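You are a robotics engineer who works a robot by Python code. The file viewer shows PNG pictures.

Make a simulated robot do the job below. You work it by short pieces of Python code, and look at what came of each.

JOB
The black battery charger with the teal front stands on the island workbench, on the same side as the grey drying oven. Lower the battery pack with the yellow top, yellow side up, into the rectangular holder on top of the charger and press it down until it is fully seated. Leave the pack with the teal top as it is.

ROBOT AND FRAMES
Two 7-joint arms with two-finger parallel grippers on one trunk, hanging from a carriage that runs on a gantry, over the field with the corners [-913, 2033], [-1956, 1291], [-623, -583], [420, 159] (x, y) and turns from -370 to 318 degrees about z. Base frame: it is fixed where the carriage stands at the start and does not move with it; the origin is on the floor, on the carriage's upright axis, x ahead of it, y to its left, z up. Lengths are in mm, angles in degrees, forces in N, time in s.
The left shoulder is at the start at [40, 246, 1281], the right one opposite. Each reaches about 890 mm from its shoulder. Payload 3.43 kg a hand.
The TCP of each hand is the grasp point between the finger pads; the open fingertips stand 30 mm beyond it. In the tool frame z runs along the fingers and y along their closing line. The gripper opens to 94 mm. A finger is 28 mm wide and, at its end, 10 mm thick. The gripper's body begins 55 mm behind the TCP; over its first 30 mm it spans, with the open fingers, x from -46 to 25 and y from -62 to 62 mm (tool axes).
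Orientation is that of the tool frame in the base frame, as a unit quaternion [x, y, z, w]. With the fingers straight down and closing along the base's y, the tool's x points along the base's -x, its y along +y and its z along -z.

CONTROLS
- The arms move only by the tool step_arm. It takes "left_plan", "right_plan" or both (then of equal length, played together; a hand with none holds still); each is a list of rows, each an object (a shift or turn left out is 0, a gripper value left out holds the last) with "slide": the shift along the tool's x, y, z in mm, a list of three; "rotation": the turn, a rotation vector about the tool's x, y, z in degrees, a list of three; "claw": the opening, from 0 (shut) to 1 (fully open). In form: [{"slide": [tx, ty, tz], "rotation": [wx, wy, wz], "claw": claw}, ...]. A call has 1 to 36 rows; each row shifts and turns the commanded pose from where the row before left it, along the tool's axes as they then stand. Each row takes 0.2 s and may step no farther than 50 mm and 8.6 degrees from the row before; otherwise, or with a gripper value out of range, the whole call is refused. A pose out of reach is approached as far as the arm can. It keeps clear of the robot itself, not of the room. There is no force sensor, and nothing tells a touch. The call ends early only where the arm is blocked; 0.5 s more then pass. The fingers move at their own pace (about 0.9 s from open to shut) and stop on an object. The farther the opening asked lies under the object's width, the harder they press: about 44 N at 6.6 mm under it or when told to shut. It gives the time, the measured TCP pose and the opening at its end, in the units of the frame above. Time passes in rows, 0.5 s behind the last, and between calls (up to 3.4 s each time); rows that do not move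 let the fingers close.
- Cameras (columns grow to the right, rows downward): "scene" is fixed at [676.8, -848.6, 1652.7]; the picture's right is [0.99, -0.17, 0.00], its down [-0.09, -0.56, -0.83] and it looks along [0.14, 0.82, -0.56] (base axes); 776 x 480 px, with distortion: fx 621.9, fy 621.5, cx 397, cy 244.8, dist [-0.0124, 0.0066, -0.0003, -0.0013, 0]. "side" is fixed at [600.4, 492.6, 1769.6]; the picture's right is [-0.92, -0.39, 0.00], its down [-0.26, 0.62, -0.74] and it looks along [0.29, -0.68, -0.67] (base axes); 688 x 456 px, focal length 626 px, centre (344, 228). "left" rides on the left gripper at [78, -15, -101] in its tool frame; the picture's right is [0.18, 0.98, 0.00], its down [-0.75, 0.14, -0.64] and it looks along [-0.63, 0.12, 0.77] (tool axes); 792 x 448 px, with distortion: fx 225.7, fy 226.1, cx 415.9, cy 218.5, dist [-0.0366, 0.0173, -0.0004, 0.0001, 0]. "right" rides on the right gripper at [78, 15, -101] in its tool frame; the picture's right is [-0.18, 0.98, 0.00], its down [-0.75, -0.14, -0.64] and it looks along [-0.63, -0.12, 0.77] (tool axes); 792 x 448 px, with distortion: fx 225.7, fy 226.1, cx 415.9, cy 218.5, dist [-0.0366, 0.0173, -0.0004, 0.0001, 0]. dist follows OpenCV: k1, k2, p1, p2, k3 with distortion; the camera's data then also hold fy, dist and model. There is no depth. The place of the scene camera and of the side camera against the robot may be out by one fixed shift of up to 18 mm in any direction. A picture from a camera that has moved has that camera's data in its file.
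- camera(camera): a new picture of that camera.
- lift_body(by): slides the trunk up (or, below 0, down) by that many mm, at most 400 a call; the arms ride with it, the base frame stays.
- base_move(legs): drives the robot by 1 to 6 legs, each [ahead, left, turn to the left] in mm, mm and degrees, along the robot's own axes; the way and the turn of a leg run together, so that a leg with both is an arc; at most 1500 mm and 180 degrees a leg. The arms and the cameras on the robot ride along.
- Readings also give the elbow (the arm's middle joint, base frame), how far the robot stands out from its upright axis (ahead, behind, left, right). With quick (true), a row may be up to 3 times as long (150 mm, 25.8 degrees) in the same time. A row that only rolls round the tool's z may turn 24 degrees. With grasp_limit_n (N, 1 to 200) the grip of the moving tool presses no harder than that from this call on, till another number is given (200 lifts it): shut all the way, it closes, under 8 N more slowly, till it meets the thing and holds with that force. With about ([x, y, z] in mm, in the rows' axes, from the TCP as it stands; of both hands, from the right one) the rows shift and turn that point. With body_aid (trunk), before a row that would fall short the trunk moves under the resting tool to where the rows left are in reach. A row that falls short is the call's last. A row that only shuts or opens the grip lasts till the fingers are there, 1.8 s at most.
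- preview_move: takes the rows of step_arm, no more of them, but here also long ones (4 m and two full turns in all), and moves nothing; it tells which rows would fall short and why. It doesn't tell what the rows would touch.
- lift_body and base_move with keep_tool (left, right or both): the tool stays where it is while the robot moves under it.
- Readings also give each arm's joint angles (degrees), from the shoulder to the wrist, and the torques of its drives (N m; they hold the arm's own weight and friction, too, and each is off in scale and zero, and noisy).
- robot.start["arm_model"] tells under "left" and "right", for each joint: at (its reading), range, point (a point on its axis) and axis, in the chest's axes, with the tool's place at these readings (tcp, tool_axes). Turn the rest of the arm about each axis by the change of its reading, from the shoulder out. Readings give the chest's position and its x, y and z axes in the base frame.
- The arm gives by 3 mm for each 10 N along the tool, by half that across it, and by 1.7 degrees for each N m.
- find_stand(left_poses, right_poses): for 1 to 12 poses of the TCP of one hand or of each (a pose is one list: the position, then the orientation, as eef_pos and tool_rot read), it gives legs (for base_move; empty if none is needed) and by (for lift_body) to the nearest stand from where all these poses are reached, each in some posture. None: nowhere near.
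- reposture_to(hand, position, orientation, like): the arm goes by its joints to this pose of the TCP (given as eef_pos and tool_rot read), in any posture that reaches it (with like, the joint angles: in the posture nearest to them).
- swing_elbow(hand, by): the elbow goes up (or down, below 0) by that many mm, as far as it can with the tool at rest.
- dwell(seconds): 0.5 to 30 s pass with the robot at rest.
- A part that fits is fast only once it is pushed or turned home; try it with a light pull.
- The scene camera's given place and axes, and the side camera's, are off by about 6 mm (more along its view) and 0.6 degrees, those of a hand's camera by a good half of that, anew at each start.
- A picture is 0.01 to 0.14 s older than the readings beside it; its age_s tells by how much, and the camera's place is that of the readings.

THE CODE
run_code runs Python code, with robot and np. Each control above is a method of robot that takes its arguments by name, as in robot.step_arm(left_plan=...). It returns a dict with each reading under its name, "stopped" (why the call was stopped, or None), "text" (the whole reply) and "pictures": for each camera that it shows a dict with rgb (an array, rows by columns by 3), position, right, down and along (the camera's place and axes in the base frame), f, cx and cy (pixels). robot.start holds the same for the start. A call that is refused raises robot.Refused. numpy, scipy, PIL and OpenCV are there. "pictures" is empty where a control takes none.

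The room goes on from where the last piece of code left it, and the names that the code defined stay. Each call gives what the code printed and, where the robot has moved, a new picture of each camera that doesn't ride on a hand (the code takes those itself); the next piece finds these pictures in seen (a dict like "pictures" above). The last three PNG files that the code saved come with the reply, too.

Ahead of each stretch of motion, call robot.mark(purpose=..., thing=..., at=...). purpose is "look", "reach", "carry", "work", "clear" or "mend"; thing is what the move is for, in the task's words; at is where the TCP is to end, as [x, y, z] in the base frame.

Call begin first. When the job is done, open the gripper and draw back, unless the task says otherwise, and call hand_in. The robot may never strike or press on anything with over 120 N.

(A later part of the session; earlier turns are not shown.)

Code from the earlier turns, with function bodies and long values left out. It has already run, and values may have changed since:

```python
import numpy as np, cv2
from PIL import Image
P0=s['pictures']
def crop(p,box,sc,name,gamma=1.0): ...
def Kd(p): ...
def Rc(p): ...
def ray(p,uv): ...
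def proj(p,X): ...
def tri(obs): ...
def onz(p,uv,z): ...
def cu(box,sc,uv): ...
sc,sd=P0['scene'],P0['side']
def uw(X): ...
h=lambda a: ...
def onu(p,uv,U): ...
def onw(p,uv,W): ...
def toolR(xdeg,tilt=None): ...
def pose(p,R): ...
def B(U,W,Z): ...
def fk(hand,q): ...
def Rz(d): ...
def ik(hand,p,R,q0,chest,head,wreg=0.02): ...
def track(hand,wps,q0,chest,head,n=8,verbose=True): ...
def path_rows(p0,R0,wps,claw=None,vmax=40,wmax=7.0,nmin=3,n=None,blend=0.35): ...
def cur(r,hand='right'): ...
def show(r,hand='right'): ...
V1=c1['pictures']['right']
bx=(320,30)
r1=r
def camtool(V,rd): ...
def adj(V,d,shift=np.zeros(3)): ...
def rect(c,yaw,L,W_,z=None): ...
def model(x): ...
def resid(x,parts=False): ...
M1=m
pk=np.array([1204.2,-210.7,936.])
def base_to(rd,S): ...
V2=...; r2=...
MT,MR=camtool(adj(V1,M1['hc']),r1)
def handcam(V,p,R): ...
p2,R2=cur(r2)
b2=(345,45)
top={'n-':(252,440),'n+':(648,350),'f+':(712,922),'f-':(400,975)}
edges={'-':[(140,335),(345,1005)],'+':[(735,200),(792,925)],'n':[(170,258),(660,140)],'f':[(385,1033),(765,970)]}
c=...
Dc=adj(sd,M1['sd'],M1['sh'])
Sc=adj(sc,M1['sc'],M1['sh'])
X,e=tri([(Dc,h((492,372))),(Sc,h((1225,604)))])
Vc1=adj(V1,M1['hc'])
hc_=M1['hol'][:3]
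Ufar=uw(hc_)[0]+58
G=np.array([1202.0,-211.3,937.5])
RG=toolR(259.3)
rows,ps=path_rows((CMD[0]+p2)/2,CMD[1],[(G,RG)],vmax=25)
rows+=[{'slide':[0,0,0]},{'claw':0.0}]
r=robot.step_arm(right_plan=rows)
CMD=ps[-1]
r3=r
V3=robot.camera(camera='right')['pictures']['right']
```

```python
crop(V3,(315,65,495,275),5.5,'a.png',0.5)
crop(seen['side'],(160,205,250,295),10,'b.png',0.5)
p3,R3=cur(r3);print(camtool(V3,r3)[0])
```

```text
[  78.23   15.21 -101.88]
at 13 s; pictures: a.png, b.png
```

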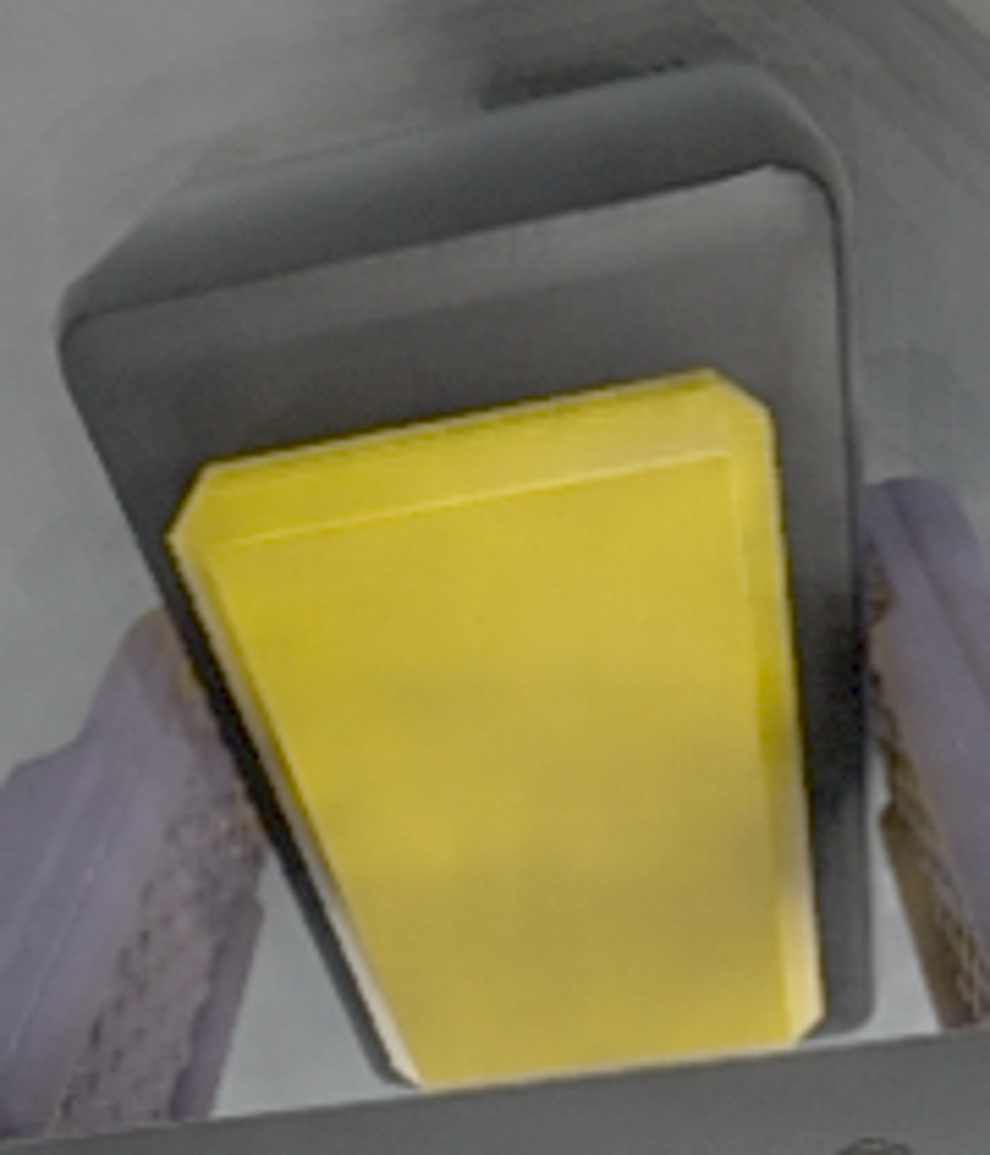

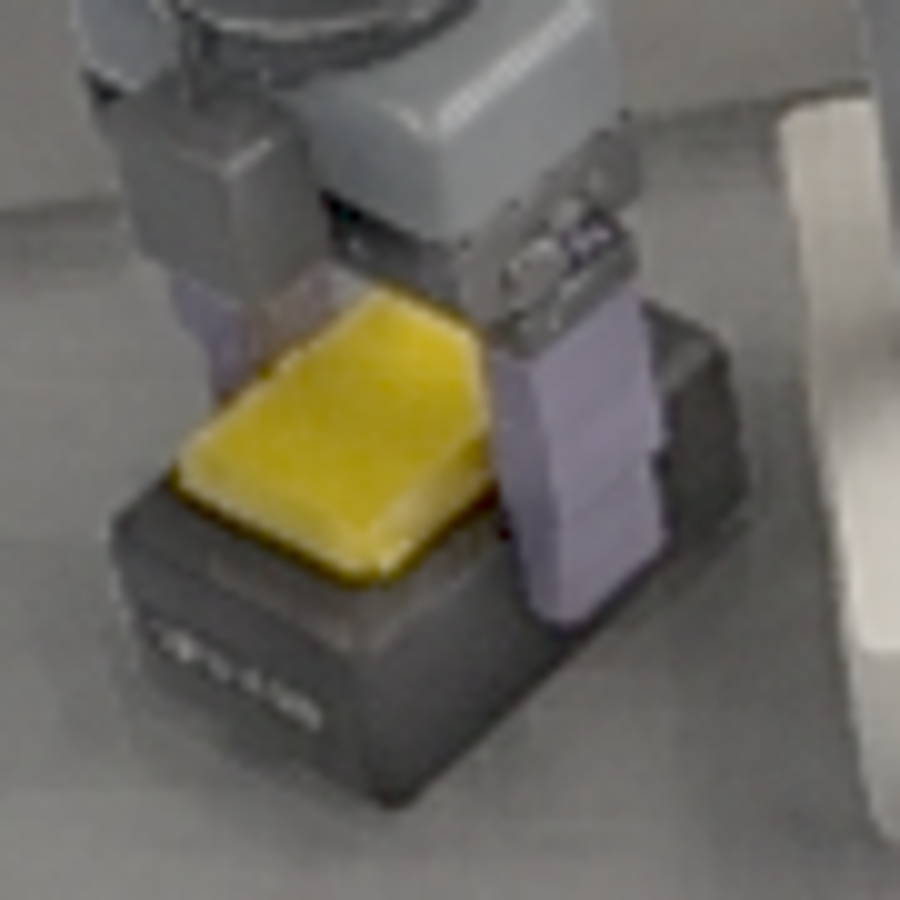

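```python
b3=(315,65)
W3=handcam(V3,p3,R3);W2=handcam(V2,p2,R2)
top3={'n-':(205,550),'n+':(730,452),'f+':(785,1010)}
for k in top3:
    X,e=tri([(W2,cu(b2,7,top[k])),(W3,cu(b3,5.5,top3[k]))]);print(k,X,R3.T@(X-p3),e)
WT=handcam(V3,np.zeros(3),np.eye(3))
for z in(-5,-3,-1):
    print(z,{k:onz(WT,cu(b3,5.5,a),z) for k,a in top3.items()})
e3={'-':[(62,370),(385,1072)],'+':[(848,240),(873,1000)],'ntop':[(110,310),(700,188)],'f':[(850,1030)]}
for z in(8,11,14):
    print(z,{k:[onz(WT,cu(b3,5.5,a),z)[:2] for a in e] for k,e in e3.items()})
print('nbottom',[onz(WT,cu(b3,5.5,a),45)[:2] for a in[(200,185),(700,65)]])
HOL=M1['hol'][:3].copy()
chest=np.array(r['chest position'])
dS=B(305,-64,0)-chest*[1,1,0]
over=np.array([HOL[0],HOL[1],1065.])
rows,ps=path_rows(*CMD,[(G+[0,0,120],RG),(B(852,-735,1072),toolR(240)),(over-dS,toolR(215.5))],vmax=36,blend=0.4)
print(len(rows),robot.preview_move(right_plan=rows)['text'])
for a,b in ps:print(uw(a),round(np.degrees(np.arctan2(b[1,0],b[0,0]))%360,1))
```

```text
n- [1216.86 -250.31  941.45] [ 34.85 -20.71  -5.2 ] [0.4, 0.4]
n+ [1174.25 -242.49  940.69] [35.09 22.61 -4.55] [0.8, 0.8]
f+ [1188.32 -167.18  929.94] [-41.48  22.81   6.43] [0.7, 0.7]
-5 {'n-': array([ 35.03, -21.05,  -5.  ]), 'n+': array([35.25, 21.74, -5.  ]), 'f+': array([-28.67,  21.42,  -5.  ])}
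-3 {'n-': array([ 34.16, -21.85,  -3.  ]), 'n+': array([34.4 , 21.86, -3.  ]), 'f+': array([-30.91,  21.54,  -3.  ])}
-1 {'n-': array([ 33.3 , -22.65,  -1.  ]), 'n+': array([33.54, 21.99, -1.  ]), 'f+': array([-33.15,  21.65,  -1.  ])}
8 {'-': [array([ 47.48, -32.18]), array([-45.49, -30.18])], '+': [array([45.33, 33.52]), array([-43.46,  33.07])], 'ntop': [array([ 51.28, -26.17]), array([51.21, 22.42])], 'f': [array([-48.52,  30.05])]}
11 {'-': [array([ 46.7 , -33.55]), array([-48.92, -31.49])], '+': [array([44.49, 34.02]), array([-46.82,  33.55])], 'ntop': [array([ 50.61, -27.37]), array([50.53, 22.61])], 'f': [array([-52.03,  30.46])]}
14 {'-': [array([ 45.92, -34.91]), array([-52.34, -32.8 ])], '+': [array([43.65, 34.52]), array([-50.19,  34.04])], 'ntop': [array([ 49.94, -28.57]), array([49.86, 22.79])], 'f': [array([-55.53,  30.86])]}
nbottom [array([ 53.  , -26.52]), array([53.93, 26.01])]
14 every row is in reach
[ 857.38 -868.53  946.89] 259.3
[ 857.38 -868.53  969.69] 259.3
[ 857.38 -868.53 1003.23] 259.3
[ 857.15 -862.9  1035.91] 258.5
[ 856.17 -838.48 1057.67] 255.0
[ 854.85 -805.77 1064.31] 250.2
[ 852.74 -772.5  1067.73] 245.4
[ 845.44 -739.88 1069.71] 240.2
[ 832.55 -708.97 1070.04] 234.8
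[ 815.36 -680.22 1068.98] 229.4
[ 796.73 -652.38 1067.45] 224.1
[ 780.59 -628.25 1066.12] 219.4
[ 770.66 -613.4  1065.31] 216.6
[ 766.93 -607.83 1065.  ] 215.5
at 13 s; pictures: scene, side
```

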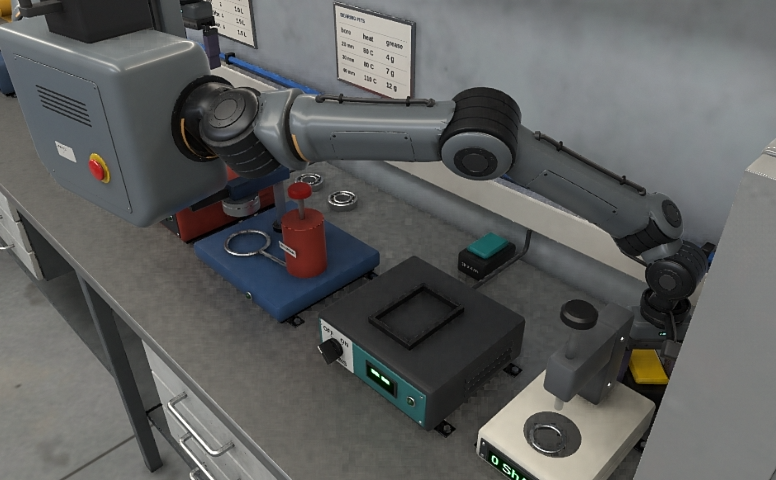

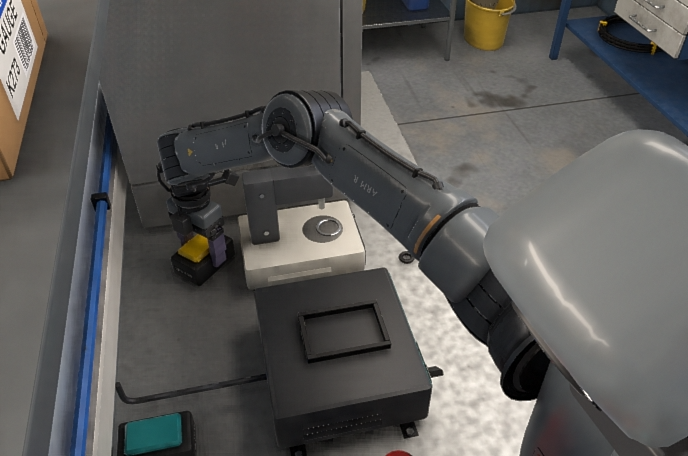

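```python
robot.mark(purpose='carry',thing='battery pack with the yellow top',at=[float(HOL[0]),float(HOL[1]),1030.])
r=robot.step_arm(right_plan=rows);show(r);CMD=ps[-1];r4=r
V4=robot.camera(camera='right')['pictures']['right']
if r['stopped'] is None and r['right_grip_width']>68:
    r=robot.base_move(legs=base_to(r,B(305,-64,0)));show(r);r5=r
    V5=robot.camera(camera='right')['pictures']['right']
    Image.fromarray(V5['rgb']).resize((1584,896),Image.BICUBIC).save('r.png')
Image.fromarray(V4['rgb']).save('a.png')
```

```text
stopped None t 16.0 tcp [ 979.   -50.4 1062.9] uw [ 768.81 -608.2  1062.9 ] yaw 215.28 zaxis [0.0, 0.0, -1.0] grip 0.0
  q [25.7, 122.5, -41.9, 123.5, -63.7, 17.6, 118.1] tq [5.45, 16.02, 4.89, -2.38, -0.23, 0.19, -0.14] elbow [ 503.14 -644.39 1436.3 ] base [411.6, 158.4, 44.4] [ 428.97 -107.95 1281.1 ]
at 16 s; pictures: scene, side, a.png
```

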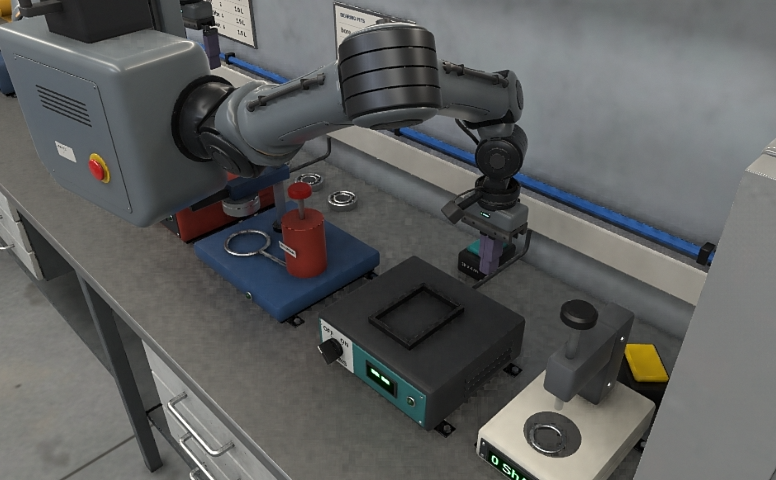

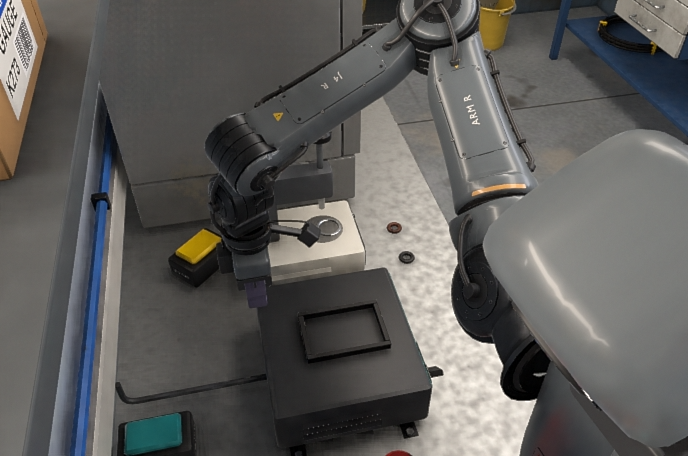

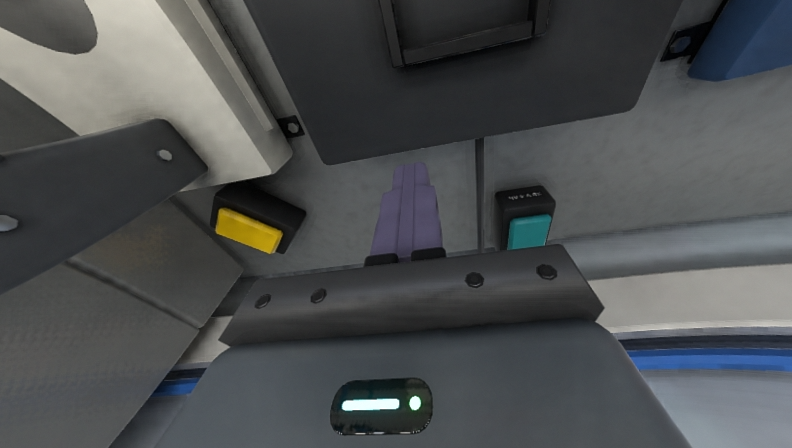

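```python
S4=seen
def sub(p,box,sc_,g):
    a=(np.power(p['rgb']/255.,g)*255).astype(np.uint8);im=Image.fromarray(a).crop(box);return im.resize((int(im.width*sc_),int(im.height*sc_)),Image.BICUBIC)
def hcat(ims,name):
    W_=sum(i.width for i in ims);H_=max(i.height for i in ims);o=Image.new('RGB',(W_,H_));x=0
    for i in ims:o.paste(i,(x,0));x+=i.width
    o.save(name)
hcat([sub(sd,(160,215,250,295),8,.5),sub(S4['side'],(160,215,250,295),8,.5)],'a.png')
hcat([sub(V3,(300,150,400,280),7,.5),sub(V3,(440,135,540,265),7,.5)],'b.png')
hcat([sub(V4,(195,170,320,265),6,.5),sub(V4,(360,150,460,275),6,.6)],'c.png')
for y,o in((-35.8,(300,150)),(35.8,(440,135))):
    print([((proj(WT,[x,y,z])[0]+0.5-o)*7).round() for x in(14,-14) for z in(30,10,-10)])
print((proj(WT,[[14,0,30],[14,-10,30],[14,10,30]])+0.5-[360,150])*6)
```

```text
[array([381., 165.]), array([329., 286.]), array([262., 441.]), array([480., 408.]), array([444., 540.]), array([400., 703.])]
[array([201., 130.]), array([248., 242.]), array([309., 387.]), array([213., 403.]), array([255., 531.]), array([308., 692.])]
[[298.75  82.96]
 [203.82  99.67]
 [395.37  66.07]]
at 16 s; pictures: a.png, b.png, c.png
```

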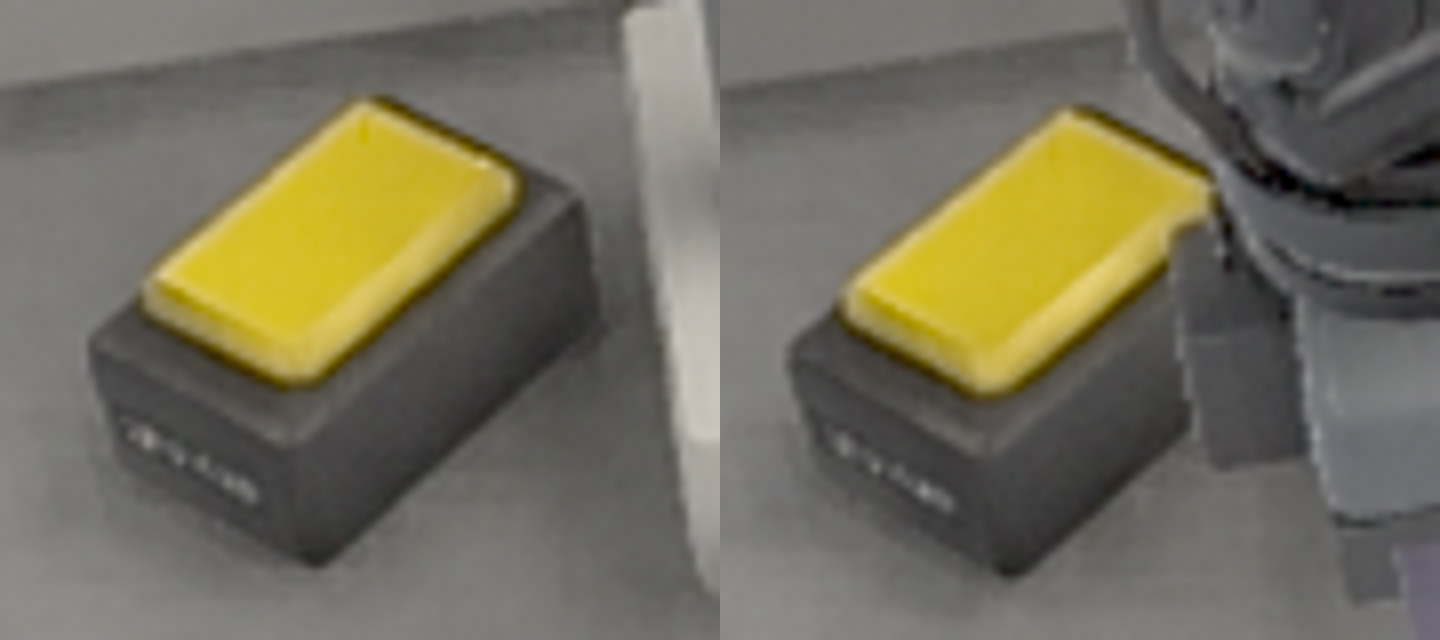

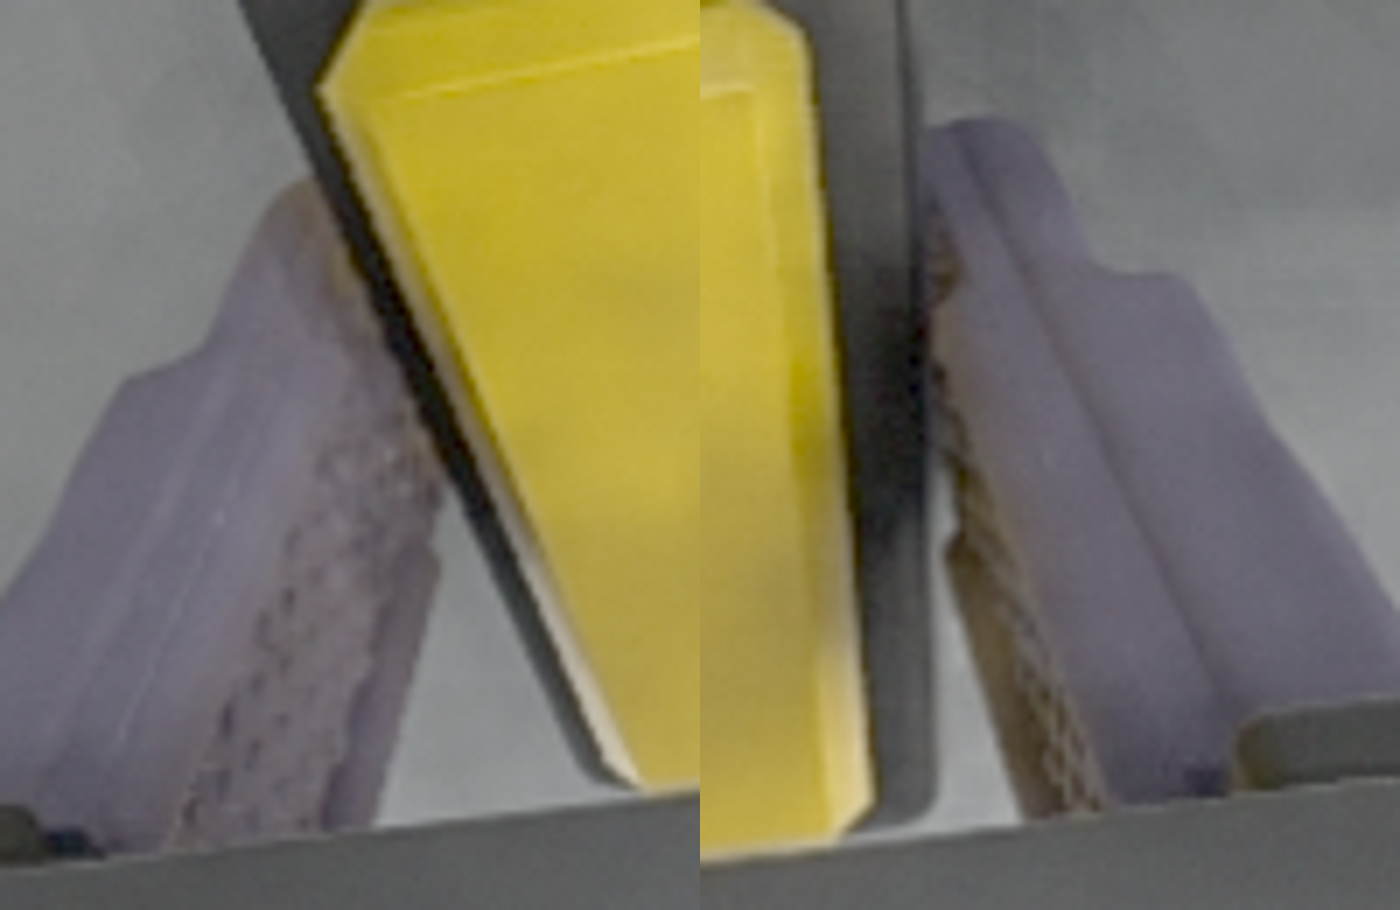

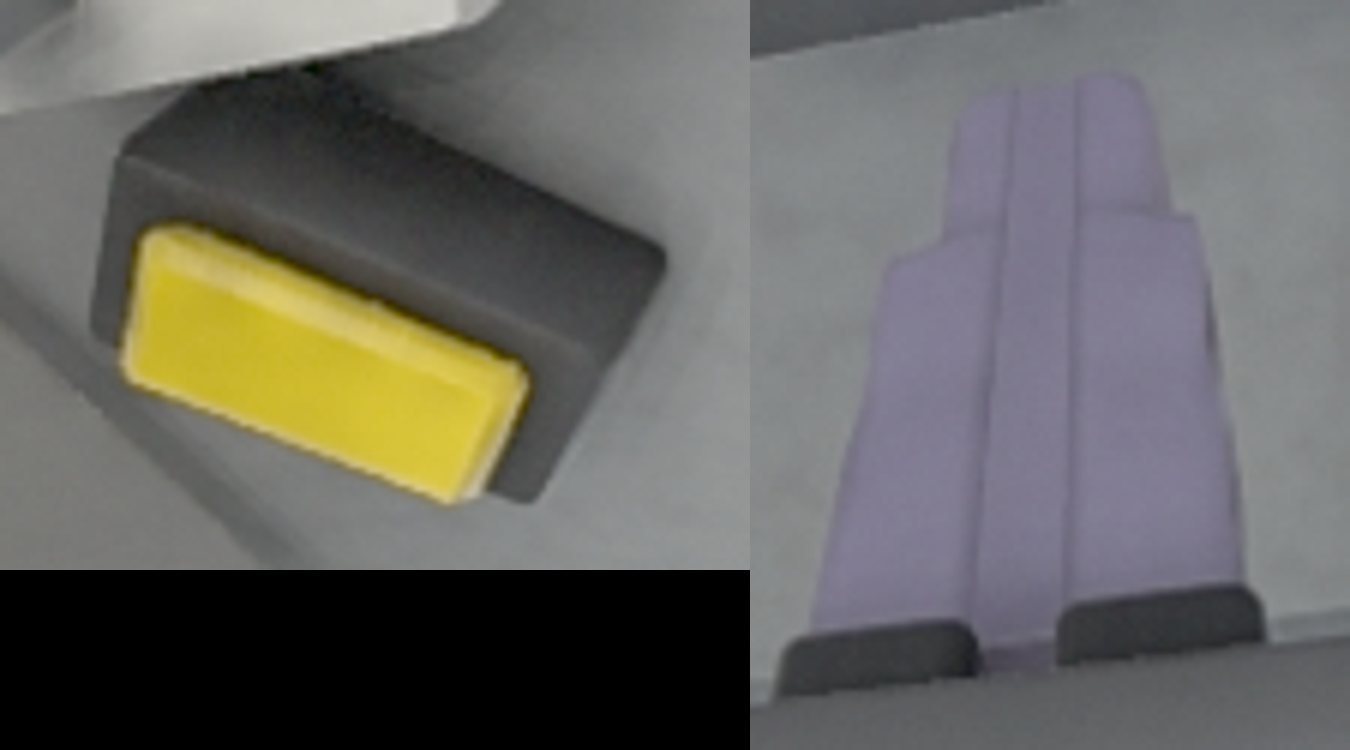

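```python
hcat([sub(V4,(485,175,565,255),9,.5),sub(sc,(448,222,528,292),9,.5)],'a.png')
hcat([sub(V3,(315,70,385,170),9,.45),sub(V3,(425,65,495,165),9,.45)],'b.png')
hcat([sub(V2,(350,55,410,135),11,.45),sub(V2,(410,45,470,125),11,.45)],'c.png')
```

```text
at 16 s; pictures: a.png, b.png, c.png
```

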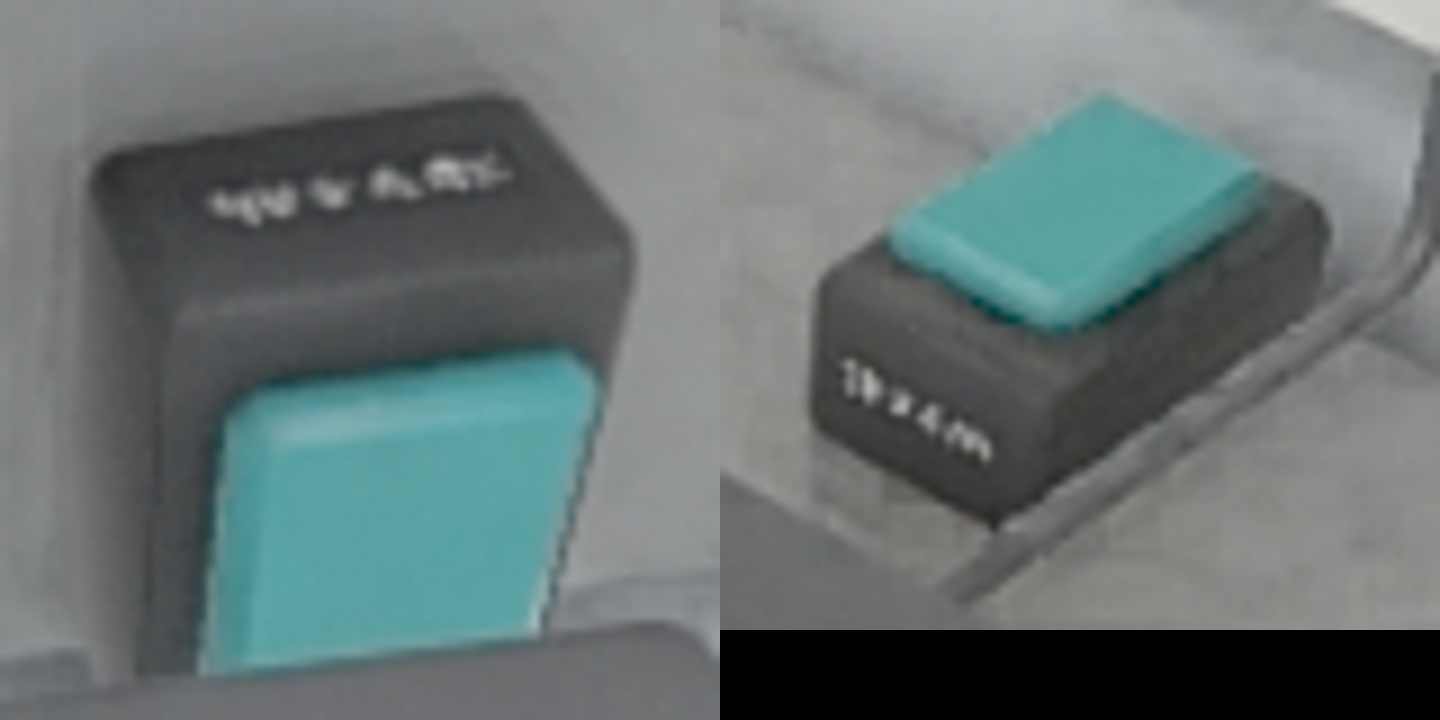

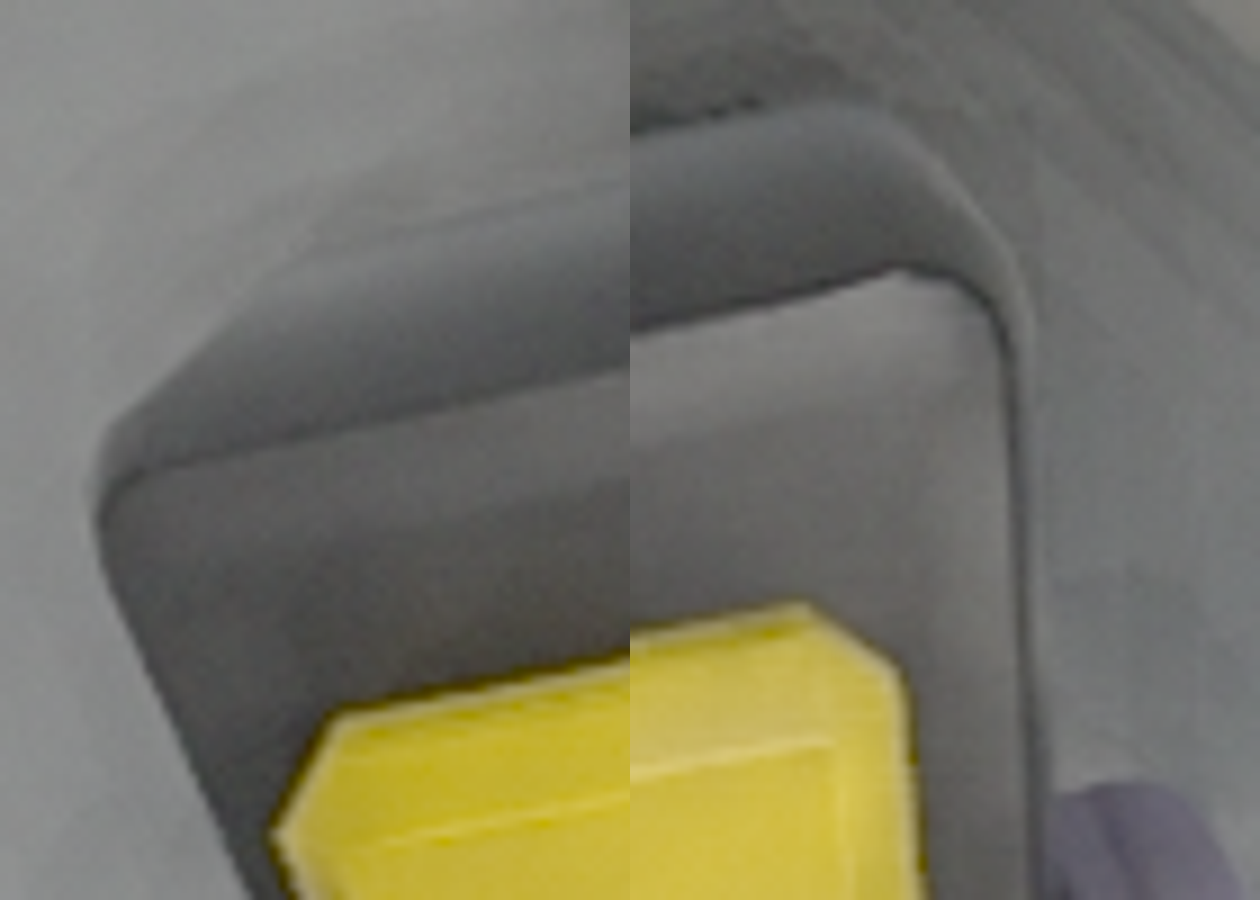

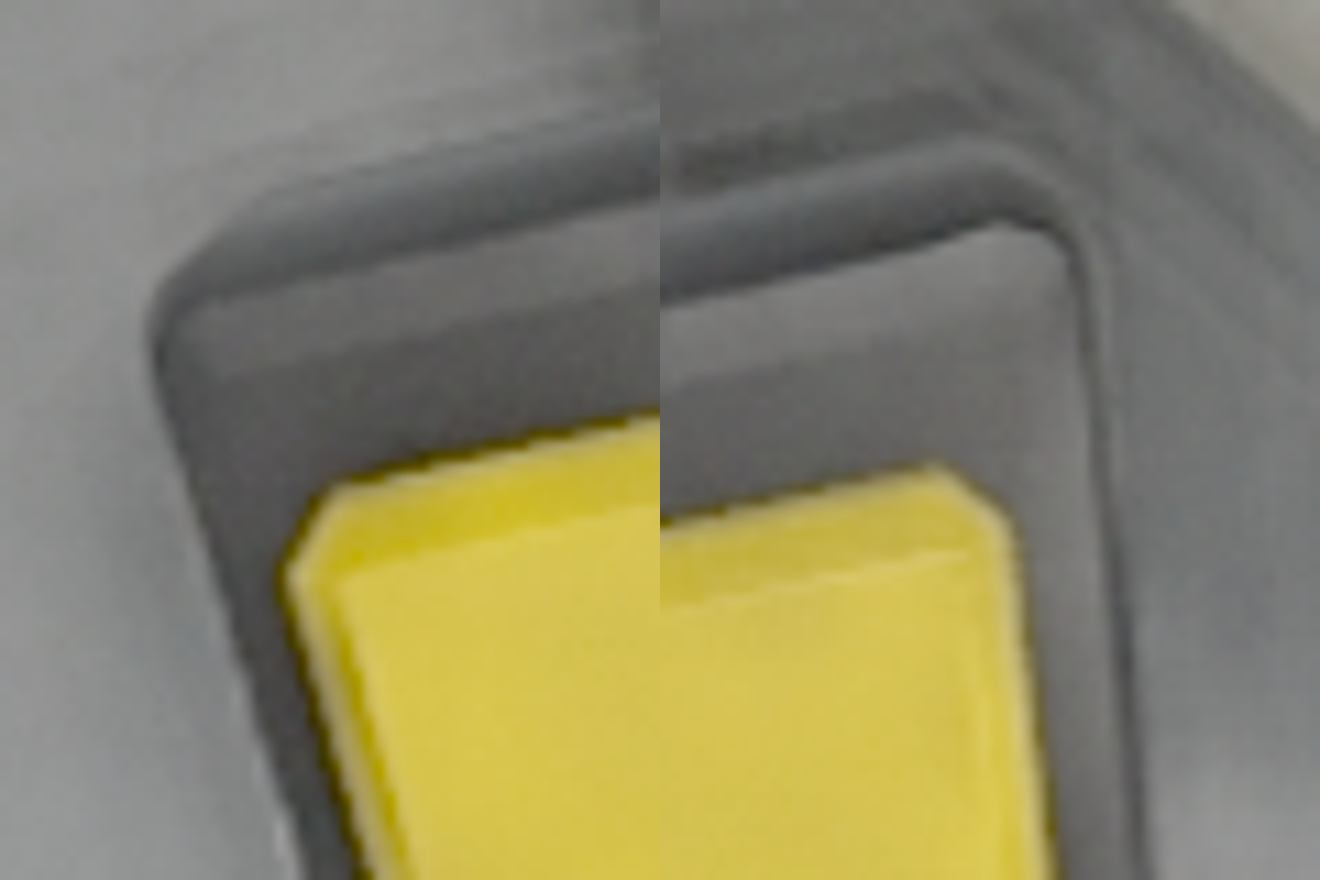

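```python
print(r3['text']);print(r4['text']);print('ages',V3['age_s'],V2['age_s'])
p4,R4=cur(r4);W4=handcam(V4,p4,R4)
def ycen(p,box):
    a=p['rgb'][box[1]:box[3],box[0]:box[2]].astype(float);m_=np.clip(((a[...,0]+a[...,1])/2-a[...,2]-20)/50,0,1)
    yy,xx=np.mgrid[box[1]:box[3],box[0]:box[2]];return np.array([(m_*xx).sum(),(m_*yy).sum()])/m_.sum(),m_.sum()
for nm,a,b,C,bb in(('scene',sc,S4['scene'],Sc,(615,335,680,395)),('side',sd,S4['side'],Dc,(165,220,235,270))):
    c0,c1_=ycen(a,bb),ycen(b,bb);print(nm,c0,c1_,uw(onz(C,c1_[0],938)-onz(C,c0[0],938)))
t4={'n+':(160,265),'f+':(492,400),'f-':(452,500),'n-':(128,375)}
pts={k:onz(W4,cu((195,170),6,a),940.5) for k,a in t4.items()};print(pts,np.mean(list(pts.values()),0))
for k,a in {'1':(985-720,355),'2':(858-720,293),'3':(1072-720,112)}.items():
    print(k,onz(Dc,cu((160,215),8,a),940))
for k,a in {'1':(290,345),'2':(158,281),'3':(366,103)}.items():
    print(k,onz(Dc,cu((160,215),8,a),940))
# finger opening in the picture: template shift of the finger's step
hcat([sub(V2,(480,140,620,270),5,.6),sub(V3,(460,140,600,270),5,.6)],'a.png')
hcat([sub(V2,(230,165,370,295),5,.6),sub(V3,(250,165,390,295),5,.6)],'b.png')
print('side finger outer',[R3.T@(onz(Dc,cu((160,205),10,a),p3[2]-30)-p3) for a in[(560,627),(667,545),(528,605)]])
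```

```text
t: 12.7
left_eef_pos: [483.6, 584.5, 1233.0]
left_tool_rot: [-0.376, 0.926, 0.0, 0.0]
left_grip_width: 94.0
left_joint angles: [156.8, 48.3, -125.8, 129.3, -79.5, 42.8, 161.2]
left_joint torques: [12.21, -5.15, 7.94, -4.62, -0.08, 0.29, -0.15]
left_elbow: [185.7, 612.3, 1495.8]
right_eef_pos: [1203.0, -212.2, 936.3]
right_tool_rot: [-0.638, 0.77, 0.0, 0.002]
right_grip_width: 71.6
right_joint angles: [-56.8, 111.7, -8.3, 51.0, -33.3, 46.4, 52.8]
right_joint torques: [14.69, 14.22, 0.93, -6.79, -0.02, 0.0, -0.2]
right_elbow: [916.9, -133.8, 1320.2]
right joints allow a turn about the tool's z of: [130.0, -270.0]
trunk travel left (down, up): [-433.0, 348.0]
robot x, y, heading: [411.6, 158.4, 44.4]
stands out: [400.0, 94.0, 562.0, 872.0]
chest position: [412.2, 160.6, 1281.0]
chest axes: [[0.7157, 0.6984, 0.0], [-0.6984, 0.7157, 0.0], [0.0, 0.0, 1.0]]
t: 16.0
left_eef_pos: [483.6, 584.5, 1233.0]
left_tool_rot: [-0.376, 0.926, 0.0, 0.0]
left_grip_width: 94.0
left_joint angles: [156.8, 48.3, -125.8, 129.3, -79.5, 42.8, 161.2]
left_joint torques: [12.44, -5.88, 8.2, -4.71, 0.04, 0.2, -0.12]
left_elbow: [185.7, 612.3, 1495.8]
right_eef_pos: [979.0, -50.4, 1062.9]
right_tool_rot: [-0.303, 0.953, 0.0, 0.0]
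right_grip_width: 0.0
right_joint angles: [25.7, 122.5, -41.9, 123.5, -63.7, 17.6, 118.1]
right_joint torques: [5.45, 16.02, 4.89, -2.38, -0.23, 0.19, -0.14]
right_elbow: [783.4, -233.8, 1436.3]
right joints allow a turn about the tool's z of: [50.0, -300.0]
trunk travel left (down, up): [-433.0, 348.0]
robot x, y, heading: [411.6, 158.4, 44.4]
stands out: [400.0, 94.0, 562.0, 615.0]
chest position: [412.2, 160.5, 1281.1]
chest axes: [[0.7157, 0.6984, 0.0], [-0.6984, 0.7157, 0.0], [0.0, 0.0, 1.0]]
ages 0.023 0.049
scene (array([644.68, 364.59]), np.float64(1246.82)) (array([644.79, 362.44]), np.float64(1238.1399999999999)) [4.67 2.15 0.  ]
side (array([200.86, 244.68]), np.float64(888.02)) (array([198.09, 245.99]), np.float64(878.98)) [5.41 2.5  0.  ]
{'n+': array([1172.6 , -233.45,  940.5 ]), 'f+': array([1185.55, -166.27,  940.5 ]), 'f-': array([1226.97, -173.81,  940.5 ]), 'n-': array([1212.46, -243.4 ,  940.5 ])} [1199.4  -204.23  940.5 ]
1 [1192.36 -165.62  940.  ]
2 [1231.95 -171.71  940.  ]
3 [1219.57 -246.37  940.  ]
1 [1188.75 -170.73  940.  ]
2 [1229.88 -177.02  940.  ]
3 [1218.15 -250.55  940.  ]
side finger outer [array([-14.46,  43.8 ,  29.93]), array([13.81, 46.12, 29.84]), array([-13.44,  34.57,  29.95])]
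at 16 s; pictures: a.png, b.png
```

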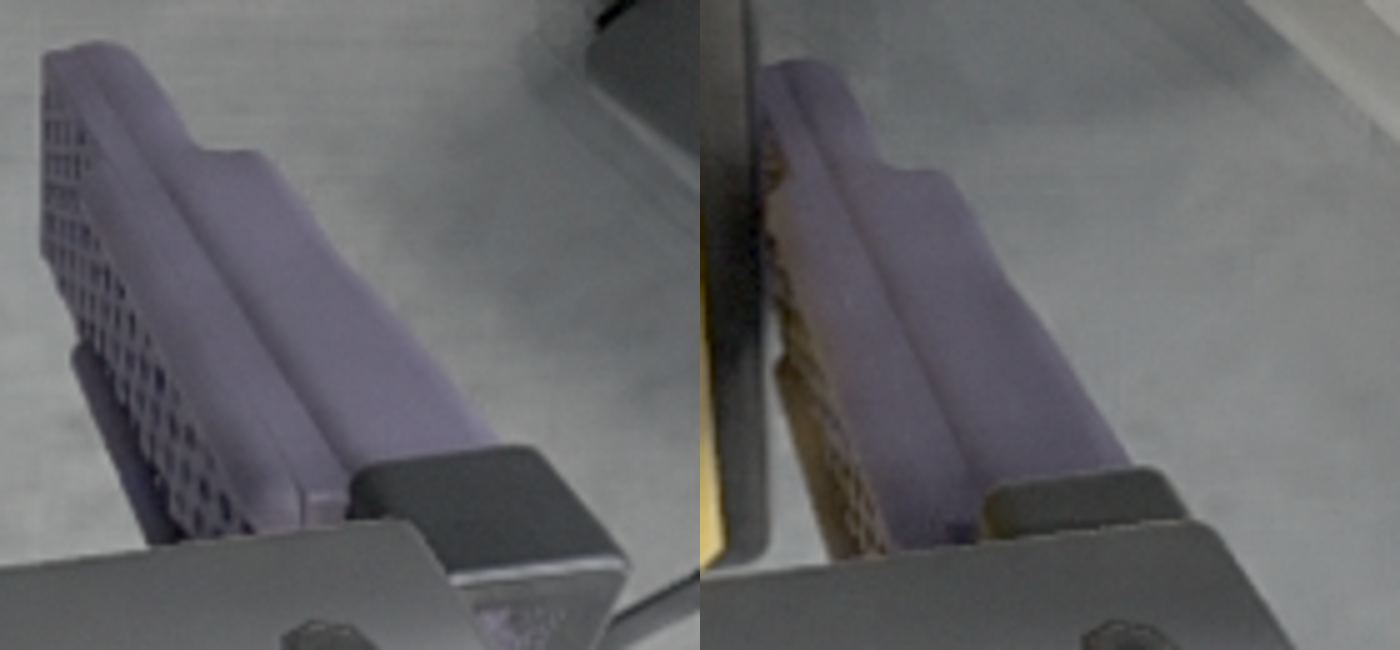

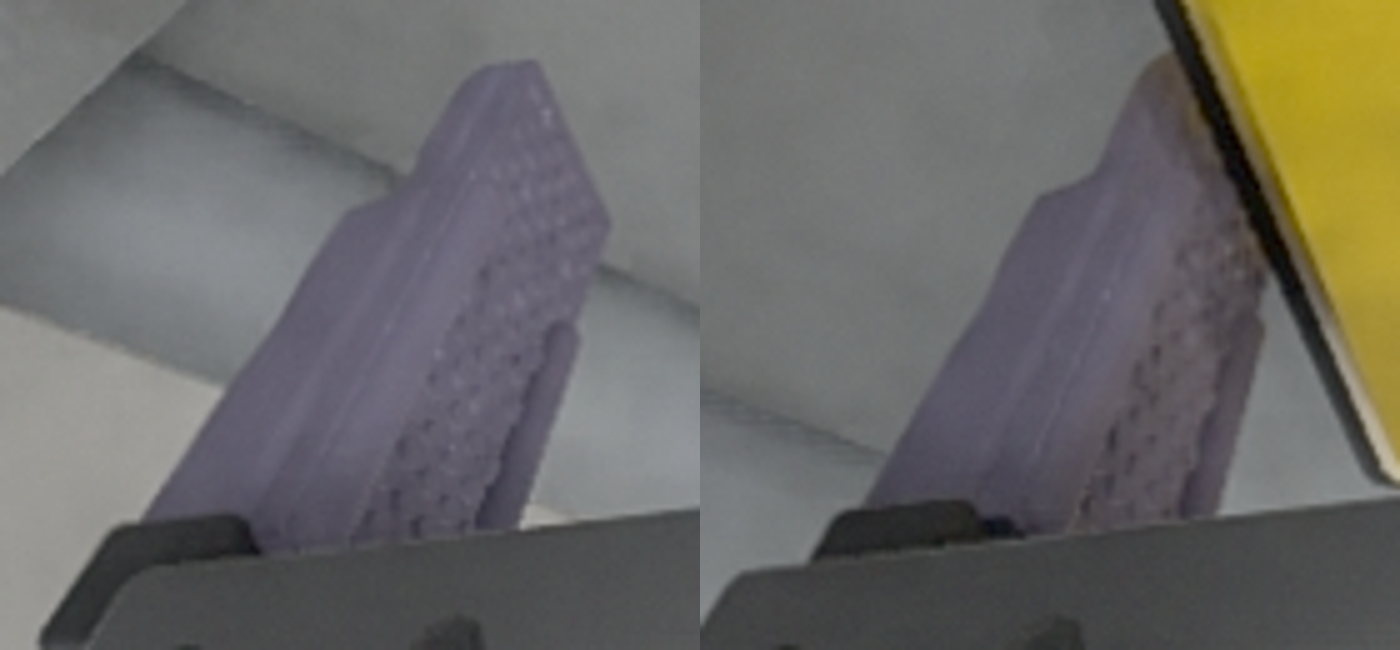

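```python
def onx(p,uv,X):
    o,v=ray(p,uv);return o+v*(X-o[0])/v[0]
def ony(p,uv,Y_):
    o,v=ray(p,uv);return o+v*(Y_-o[1])/v[1]
for X in(-14,-12):
    print('far rail end +',onx(WT,cu((480,140),5,(72,350)),X),onx(WT,cu((460,140),5,(77,372)),X),' -',onx(WT,cu((230,165),5,(579,335)),X),onx(WT,cu((250,165),5,(564,325)),X))
print('far tip corner +',onx(WT,cu((480,140),5,(42,250)),-14),' -',onx(WT,cu((230,165),5,(610,222)),-14))
print('far pad edge at rail +',onx(WT,cu((480,140),5,(80,338)),-14),' -',onx(WT,cu((230,165),5,(578,318)),-14))
print('near rail end +',onx(WT,cu((480,140),5,(85,168)),13))
print('step +',onx(WT,cu((480,140),5,(255,151)),14),onx(WT,cu((460,140),5,(243,171)),14),' -',onx(WT,cu((230,165),5,(348,212)),14),onx(WT,cu((250,165),5,(340,197)),14))
hcat([sub(V1,(480,140,560,260),8,.7),sub(V1,(290,165,370,285),8,.7)],'a.png')
hcat([sub(P0['left'],(310,145,360,255),8,.7),sub(P0['left'],(465,170,535,280),8,.7)],'b.png')
hcat([sub(sc,(10,200,115,335),8,.7)],'c.png')
```

```text
far rail end + [-14.    46.07   8.39] [-14.    34.57   6.87]  - [-14.   -47.32   7.73] [-14.   -35.73   7.32]
far rail end + [-12.    45.39   6.01] [-12.    34.15   4.52]  - [-12.   -45.89   5.37] [-12.   -34.57   4.96]
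far tip corner + [-14.    47.67  29.76]  - [-14.   -48.7   31.84]
far pad edge at rail + [-14.    47.53  10.4 ]  - [-14.   -48.33  11.17]
near rail end + [13.   45.47  4.23]
step + [14.   60.72  0.76] [14.   49.96  0.34]  - [ 14.   -61.33   0.9 ] [ 14.   -50.28   0.86]
at 16 s; pictures: a.png, b.png, c.png
```

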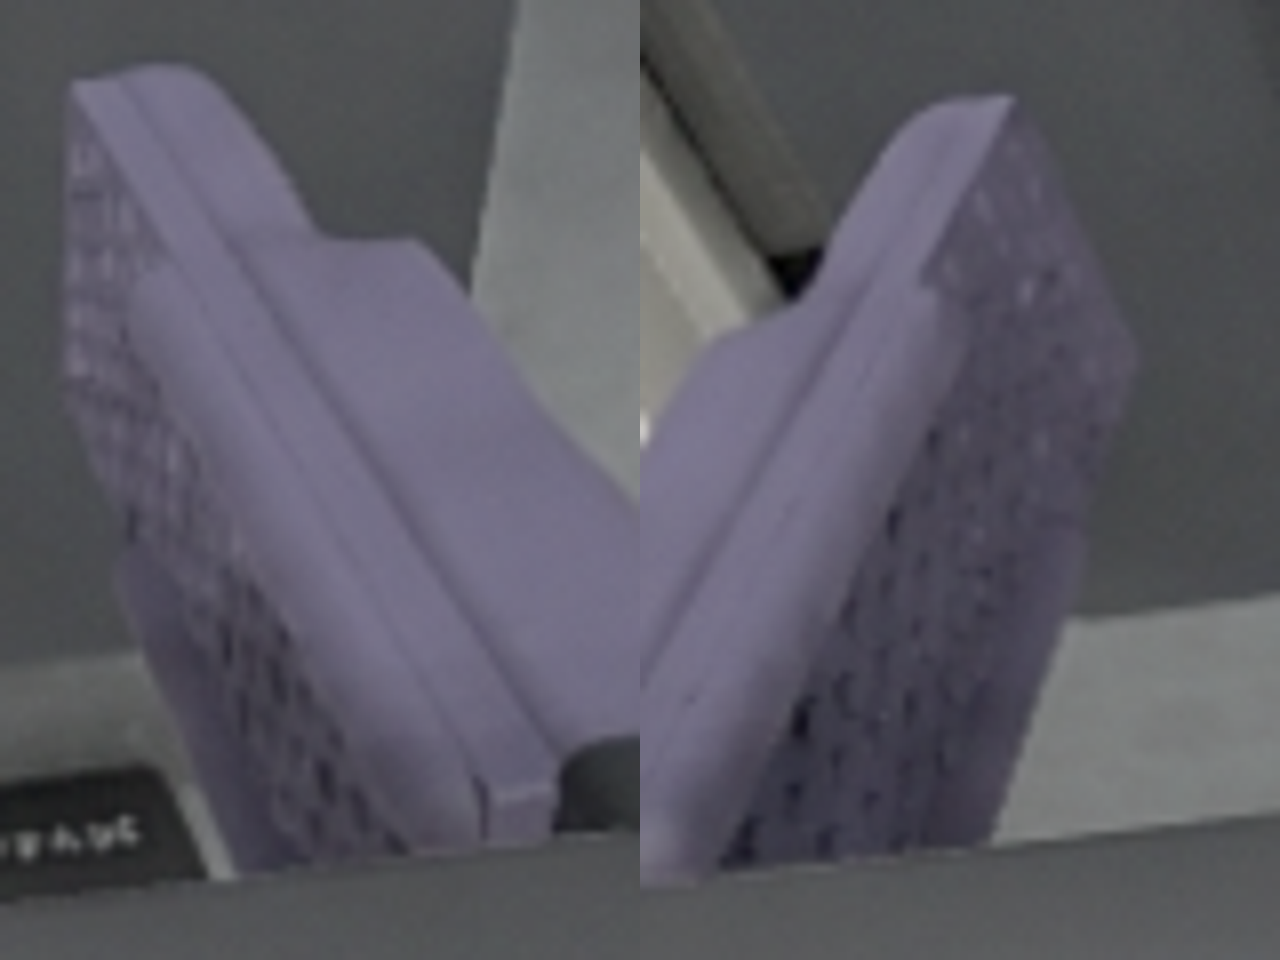

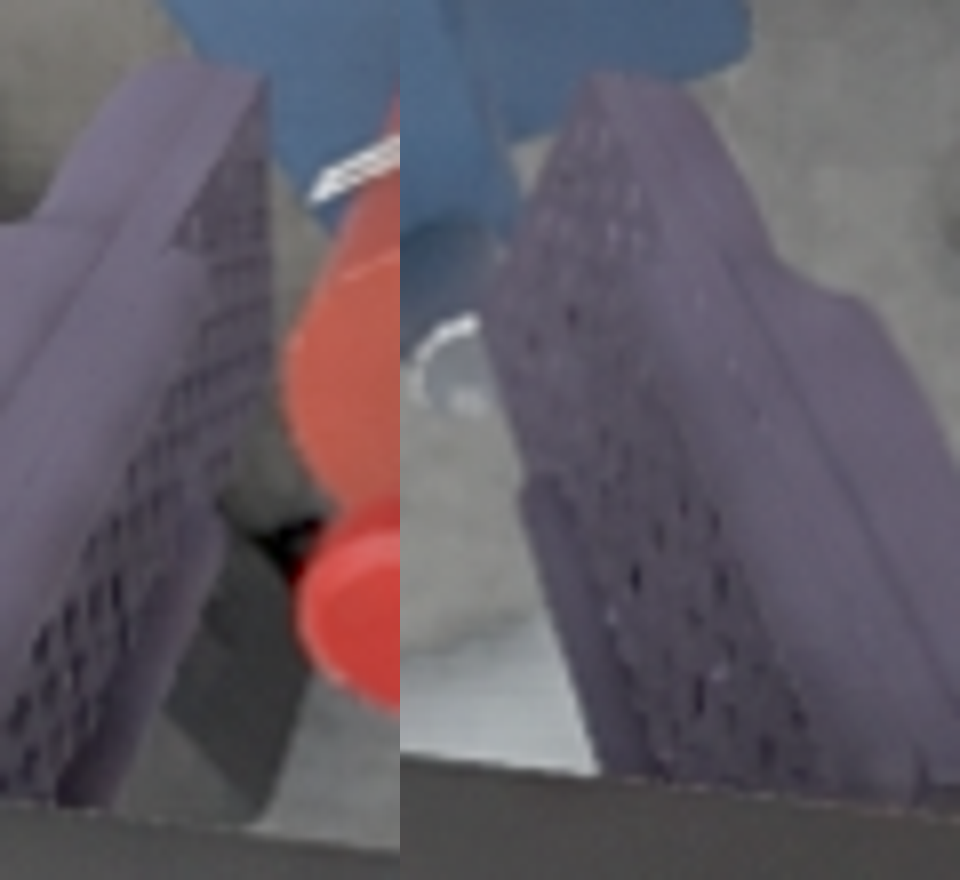

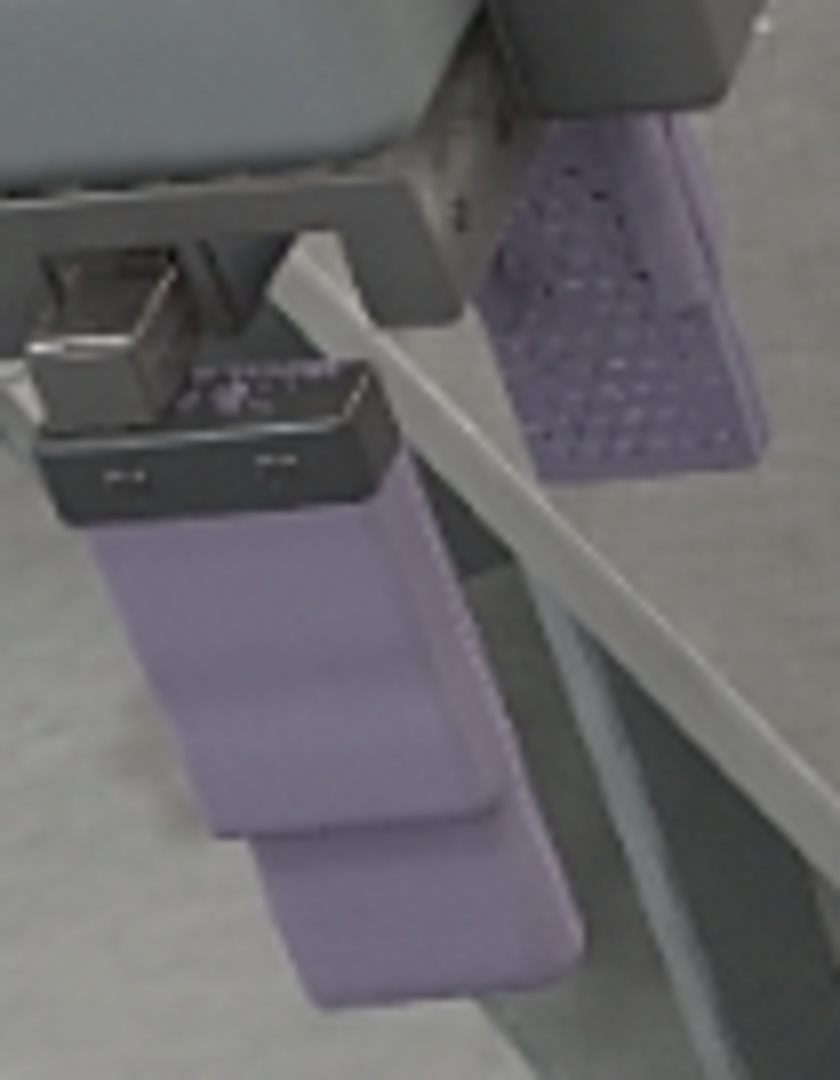

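```python
t4={'n+':(160,265),'f+':(492,400),'f-':(452,497),'n-':(135,372)}
pts={k:onz(W4,cu((195,170),6,a),941) for k,a in t4.items()};c4=np.mean(list(pts.values()),0)
d=pts['n+']-pts['f+'];yw=np.degrees(np.arctan2(d[1],d[0]))%360;print(c4,yw)
Rp=toolR(yw);c4=(pts['n+']+pts['f+'])/2-22*Rp[:,1]
def ons(W,uv,y):
    o,v=ray(W,uv);o=Rp.T@(o-c4);v=Rp.T@v;return o+v*(y-o[1])/v[1]
for nm,y,aa in(('cap base',26,[(185,228),(515,358)]),('body edge',32.5,[(125,157),(595,365)]),('bottom',33,[(320,72),(660,248)])):
    print(nm,[ons(W4,cu((195,170),6,a),y) for a in aa])
Rp=toolR(259.3);c4=onz(Dc,cu((160,215),10,(490,320)),941)-22*Rp[:,1]
for nm,y,aa in(('cap base',26,[(400,475),(640,265)]),('body edge',32.5,[(375,550),(722,252)]),('bottom',33,[(410,705),(745,410)])):
    print(nm,[ons(Dc,cu((160,215),10,a),y) for a in aa])
```

```text
[1198.   -203.56  941.  ] 259.0951307676759
cap base [array([34.64, 26.  ,  8.25]), array([-33.66,  26.  ,  10.37])]
body edge [array([50.19, 32.5 , 14.15]), array([-49.64,  32.5 ,  12.32])]
bottom [array([36.98, 33.  , 61.11]), array([-48.47,  33.  ,  55.69])]
cap base [array([-32.09,  26.  ,  12.94]), array([36.03, 26.  , 11.89])]
body edge [array([-46.71,  32.5 ,  17.06]), array([51.84, 32.5 , 17.48])]
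bottom [array([-47.39,  33.  ,  59.23]), array([50.24, 33.  , 60.01])]
at 16 s; pictures: none, as the robot has not moved
```

```python
G=np.array([1204.6,-206.6,942.0]);RG=toolR(258.8)
rows,ps=path_rows(*CMD,[(B(854,-735,1066),toolR(240)),(G+[0,0,115],RG),(G,RG)],claw=1.0,vmax=36,blend=0.4)
pv=robot.preview_move(right_plan=rows)['text'];print(len(rows),pv)
assert 'every row' in pv
robot.mark(purpose='mend',thing='battery pack with the yellow top',at=G.tolist())
rows+=[{'slide':[0,0,0]},{'claw':0.0}]
r=robot.step_arm(right_plan=rows);show(r);CMD=ps[-1];r6=r
V6=robot.camera(camera='right')['pictures']['right']
hcat([sub(V3,(260,60,560,290),2.6,.6),sub(V6,(260,60,560,290),2.6,.6)],'a.png')
```

```text
14 every row is in reach
stopped None t 20.3 tcp [1204.4 -206.6  940.6] uw [ 862.06 -866.09  940.6 ] yaw 258.55 zaxis [0.0028, -0.0003, -1.0] grip 71.7
  q [-57.8, 111.7, -5.5, 50.1, -36.4, 46.2, 51.6] tq [13.95, 14.38, 1.0, -6.75, 0.0, 0.25, -0.18] elbow [ 675.07 -636.53 1320.6 ] base [411.6, 158.4, 44.4] [ 427.94 -108.2  1280.7 ]
at 20 s; pictures: scene, side, a.png
```

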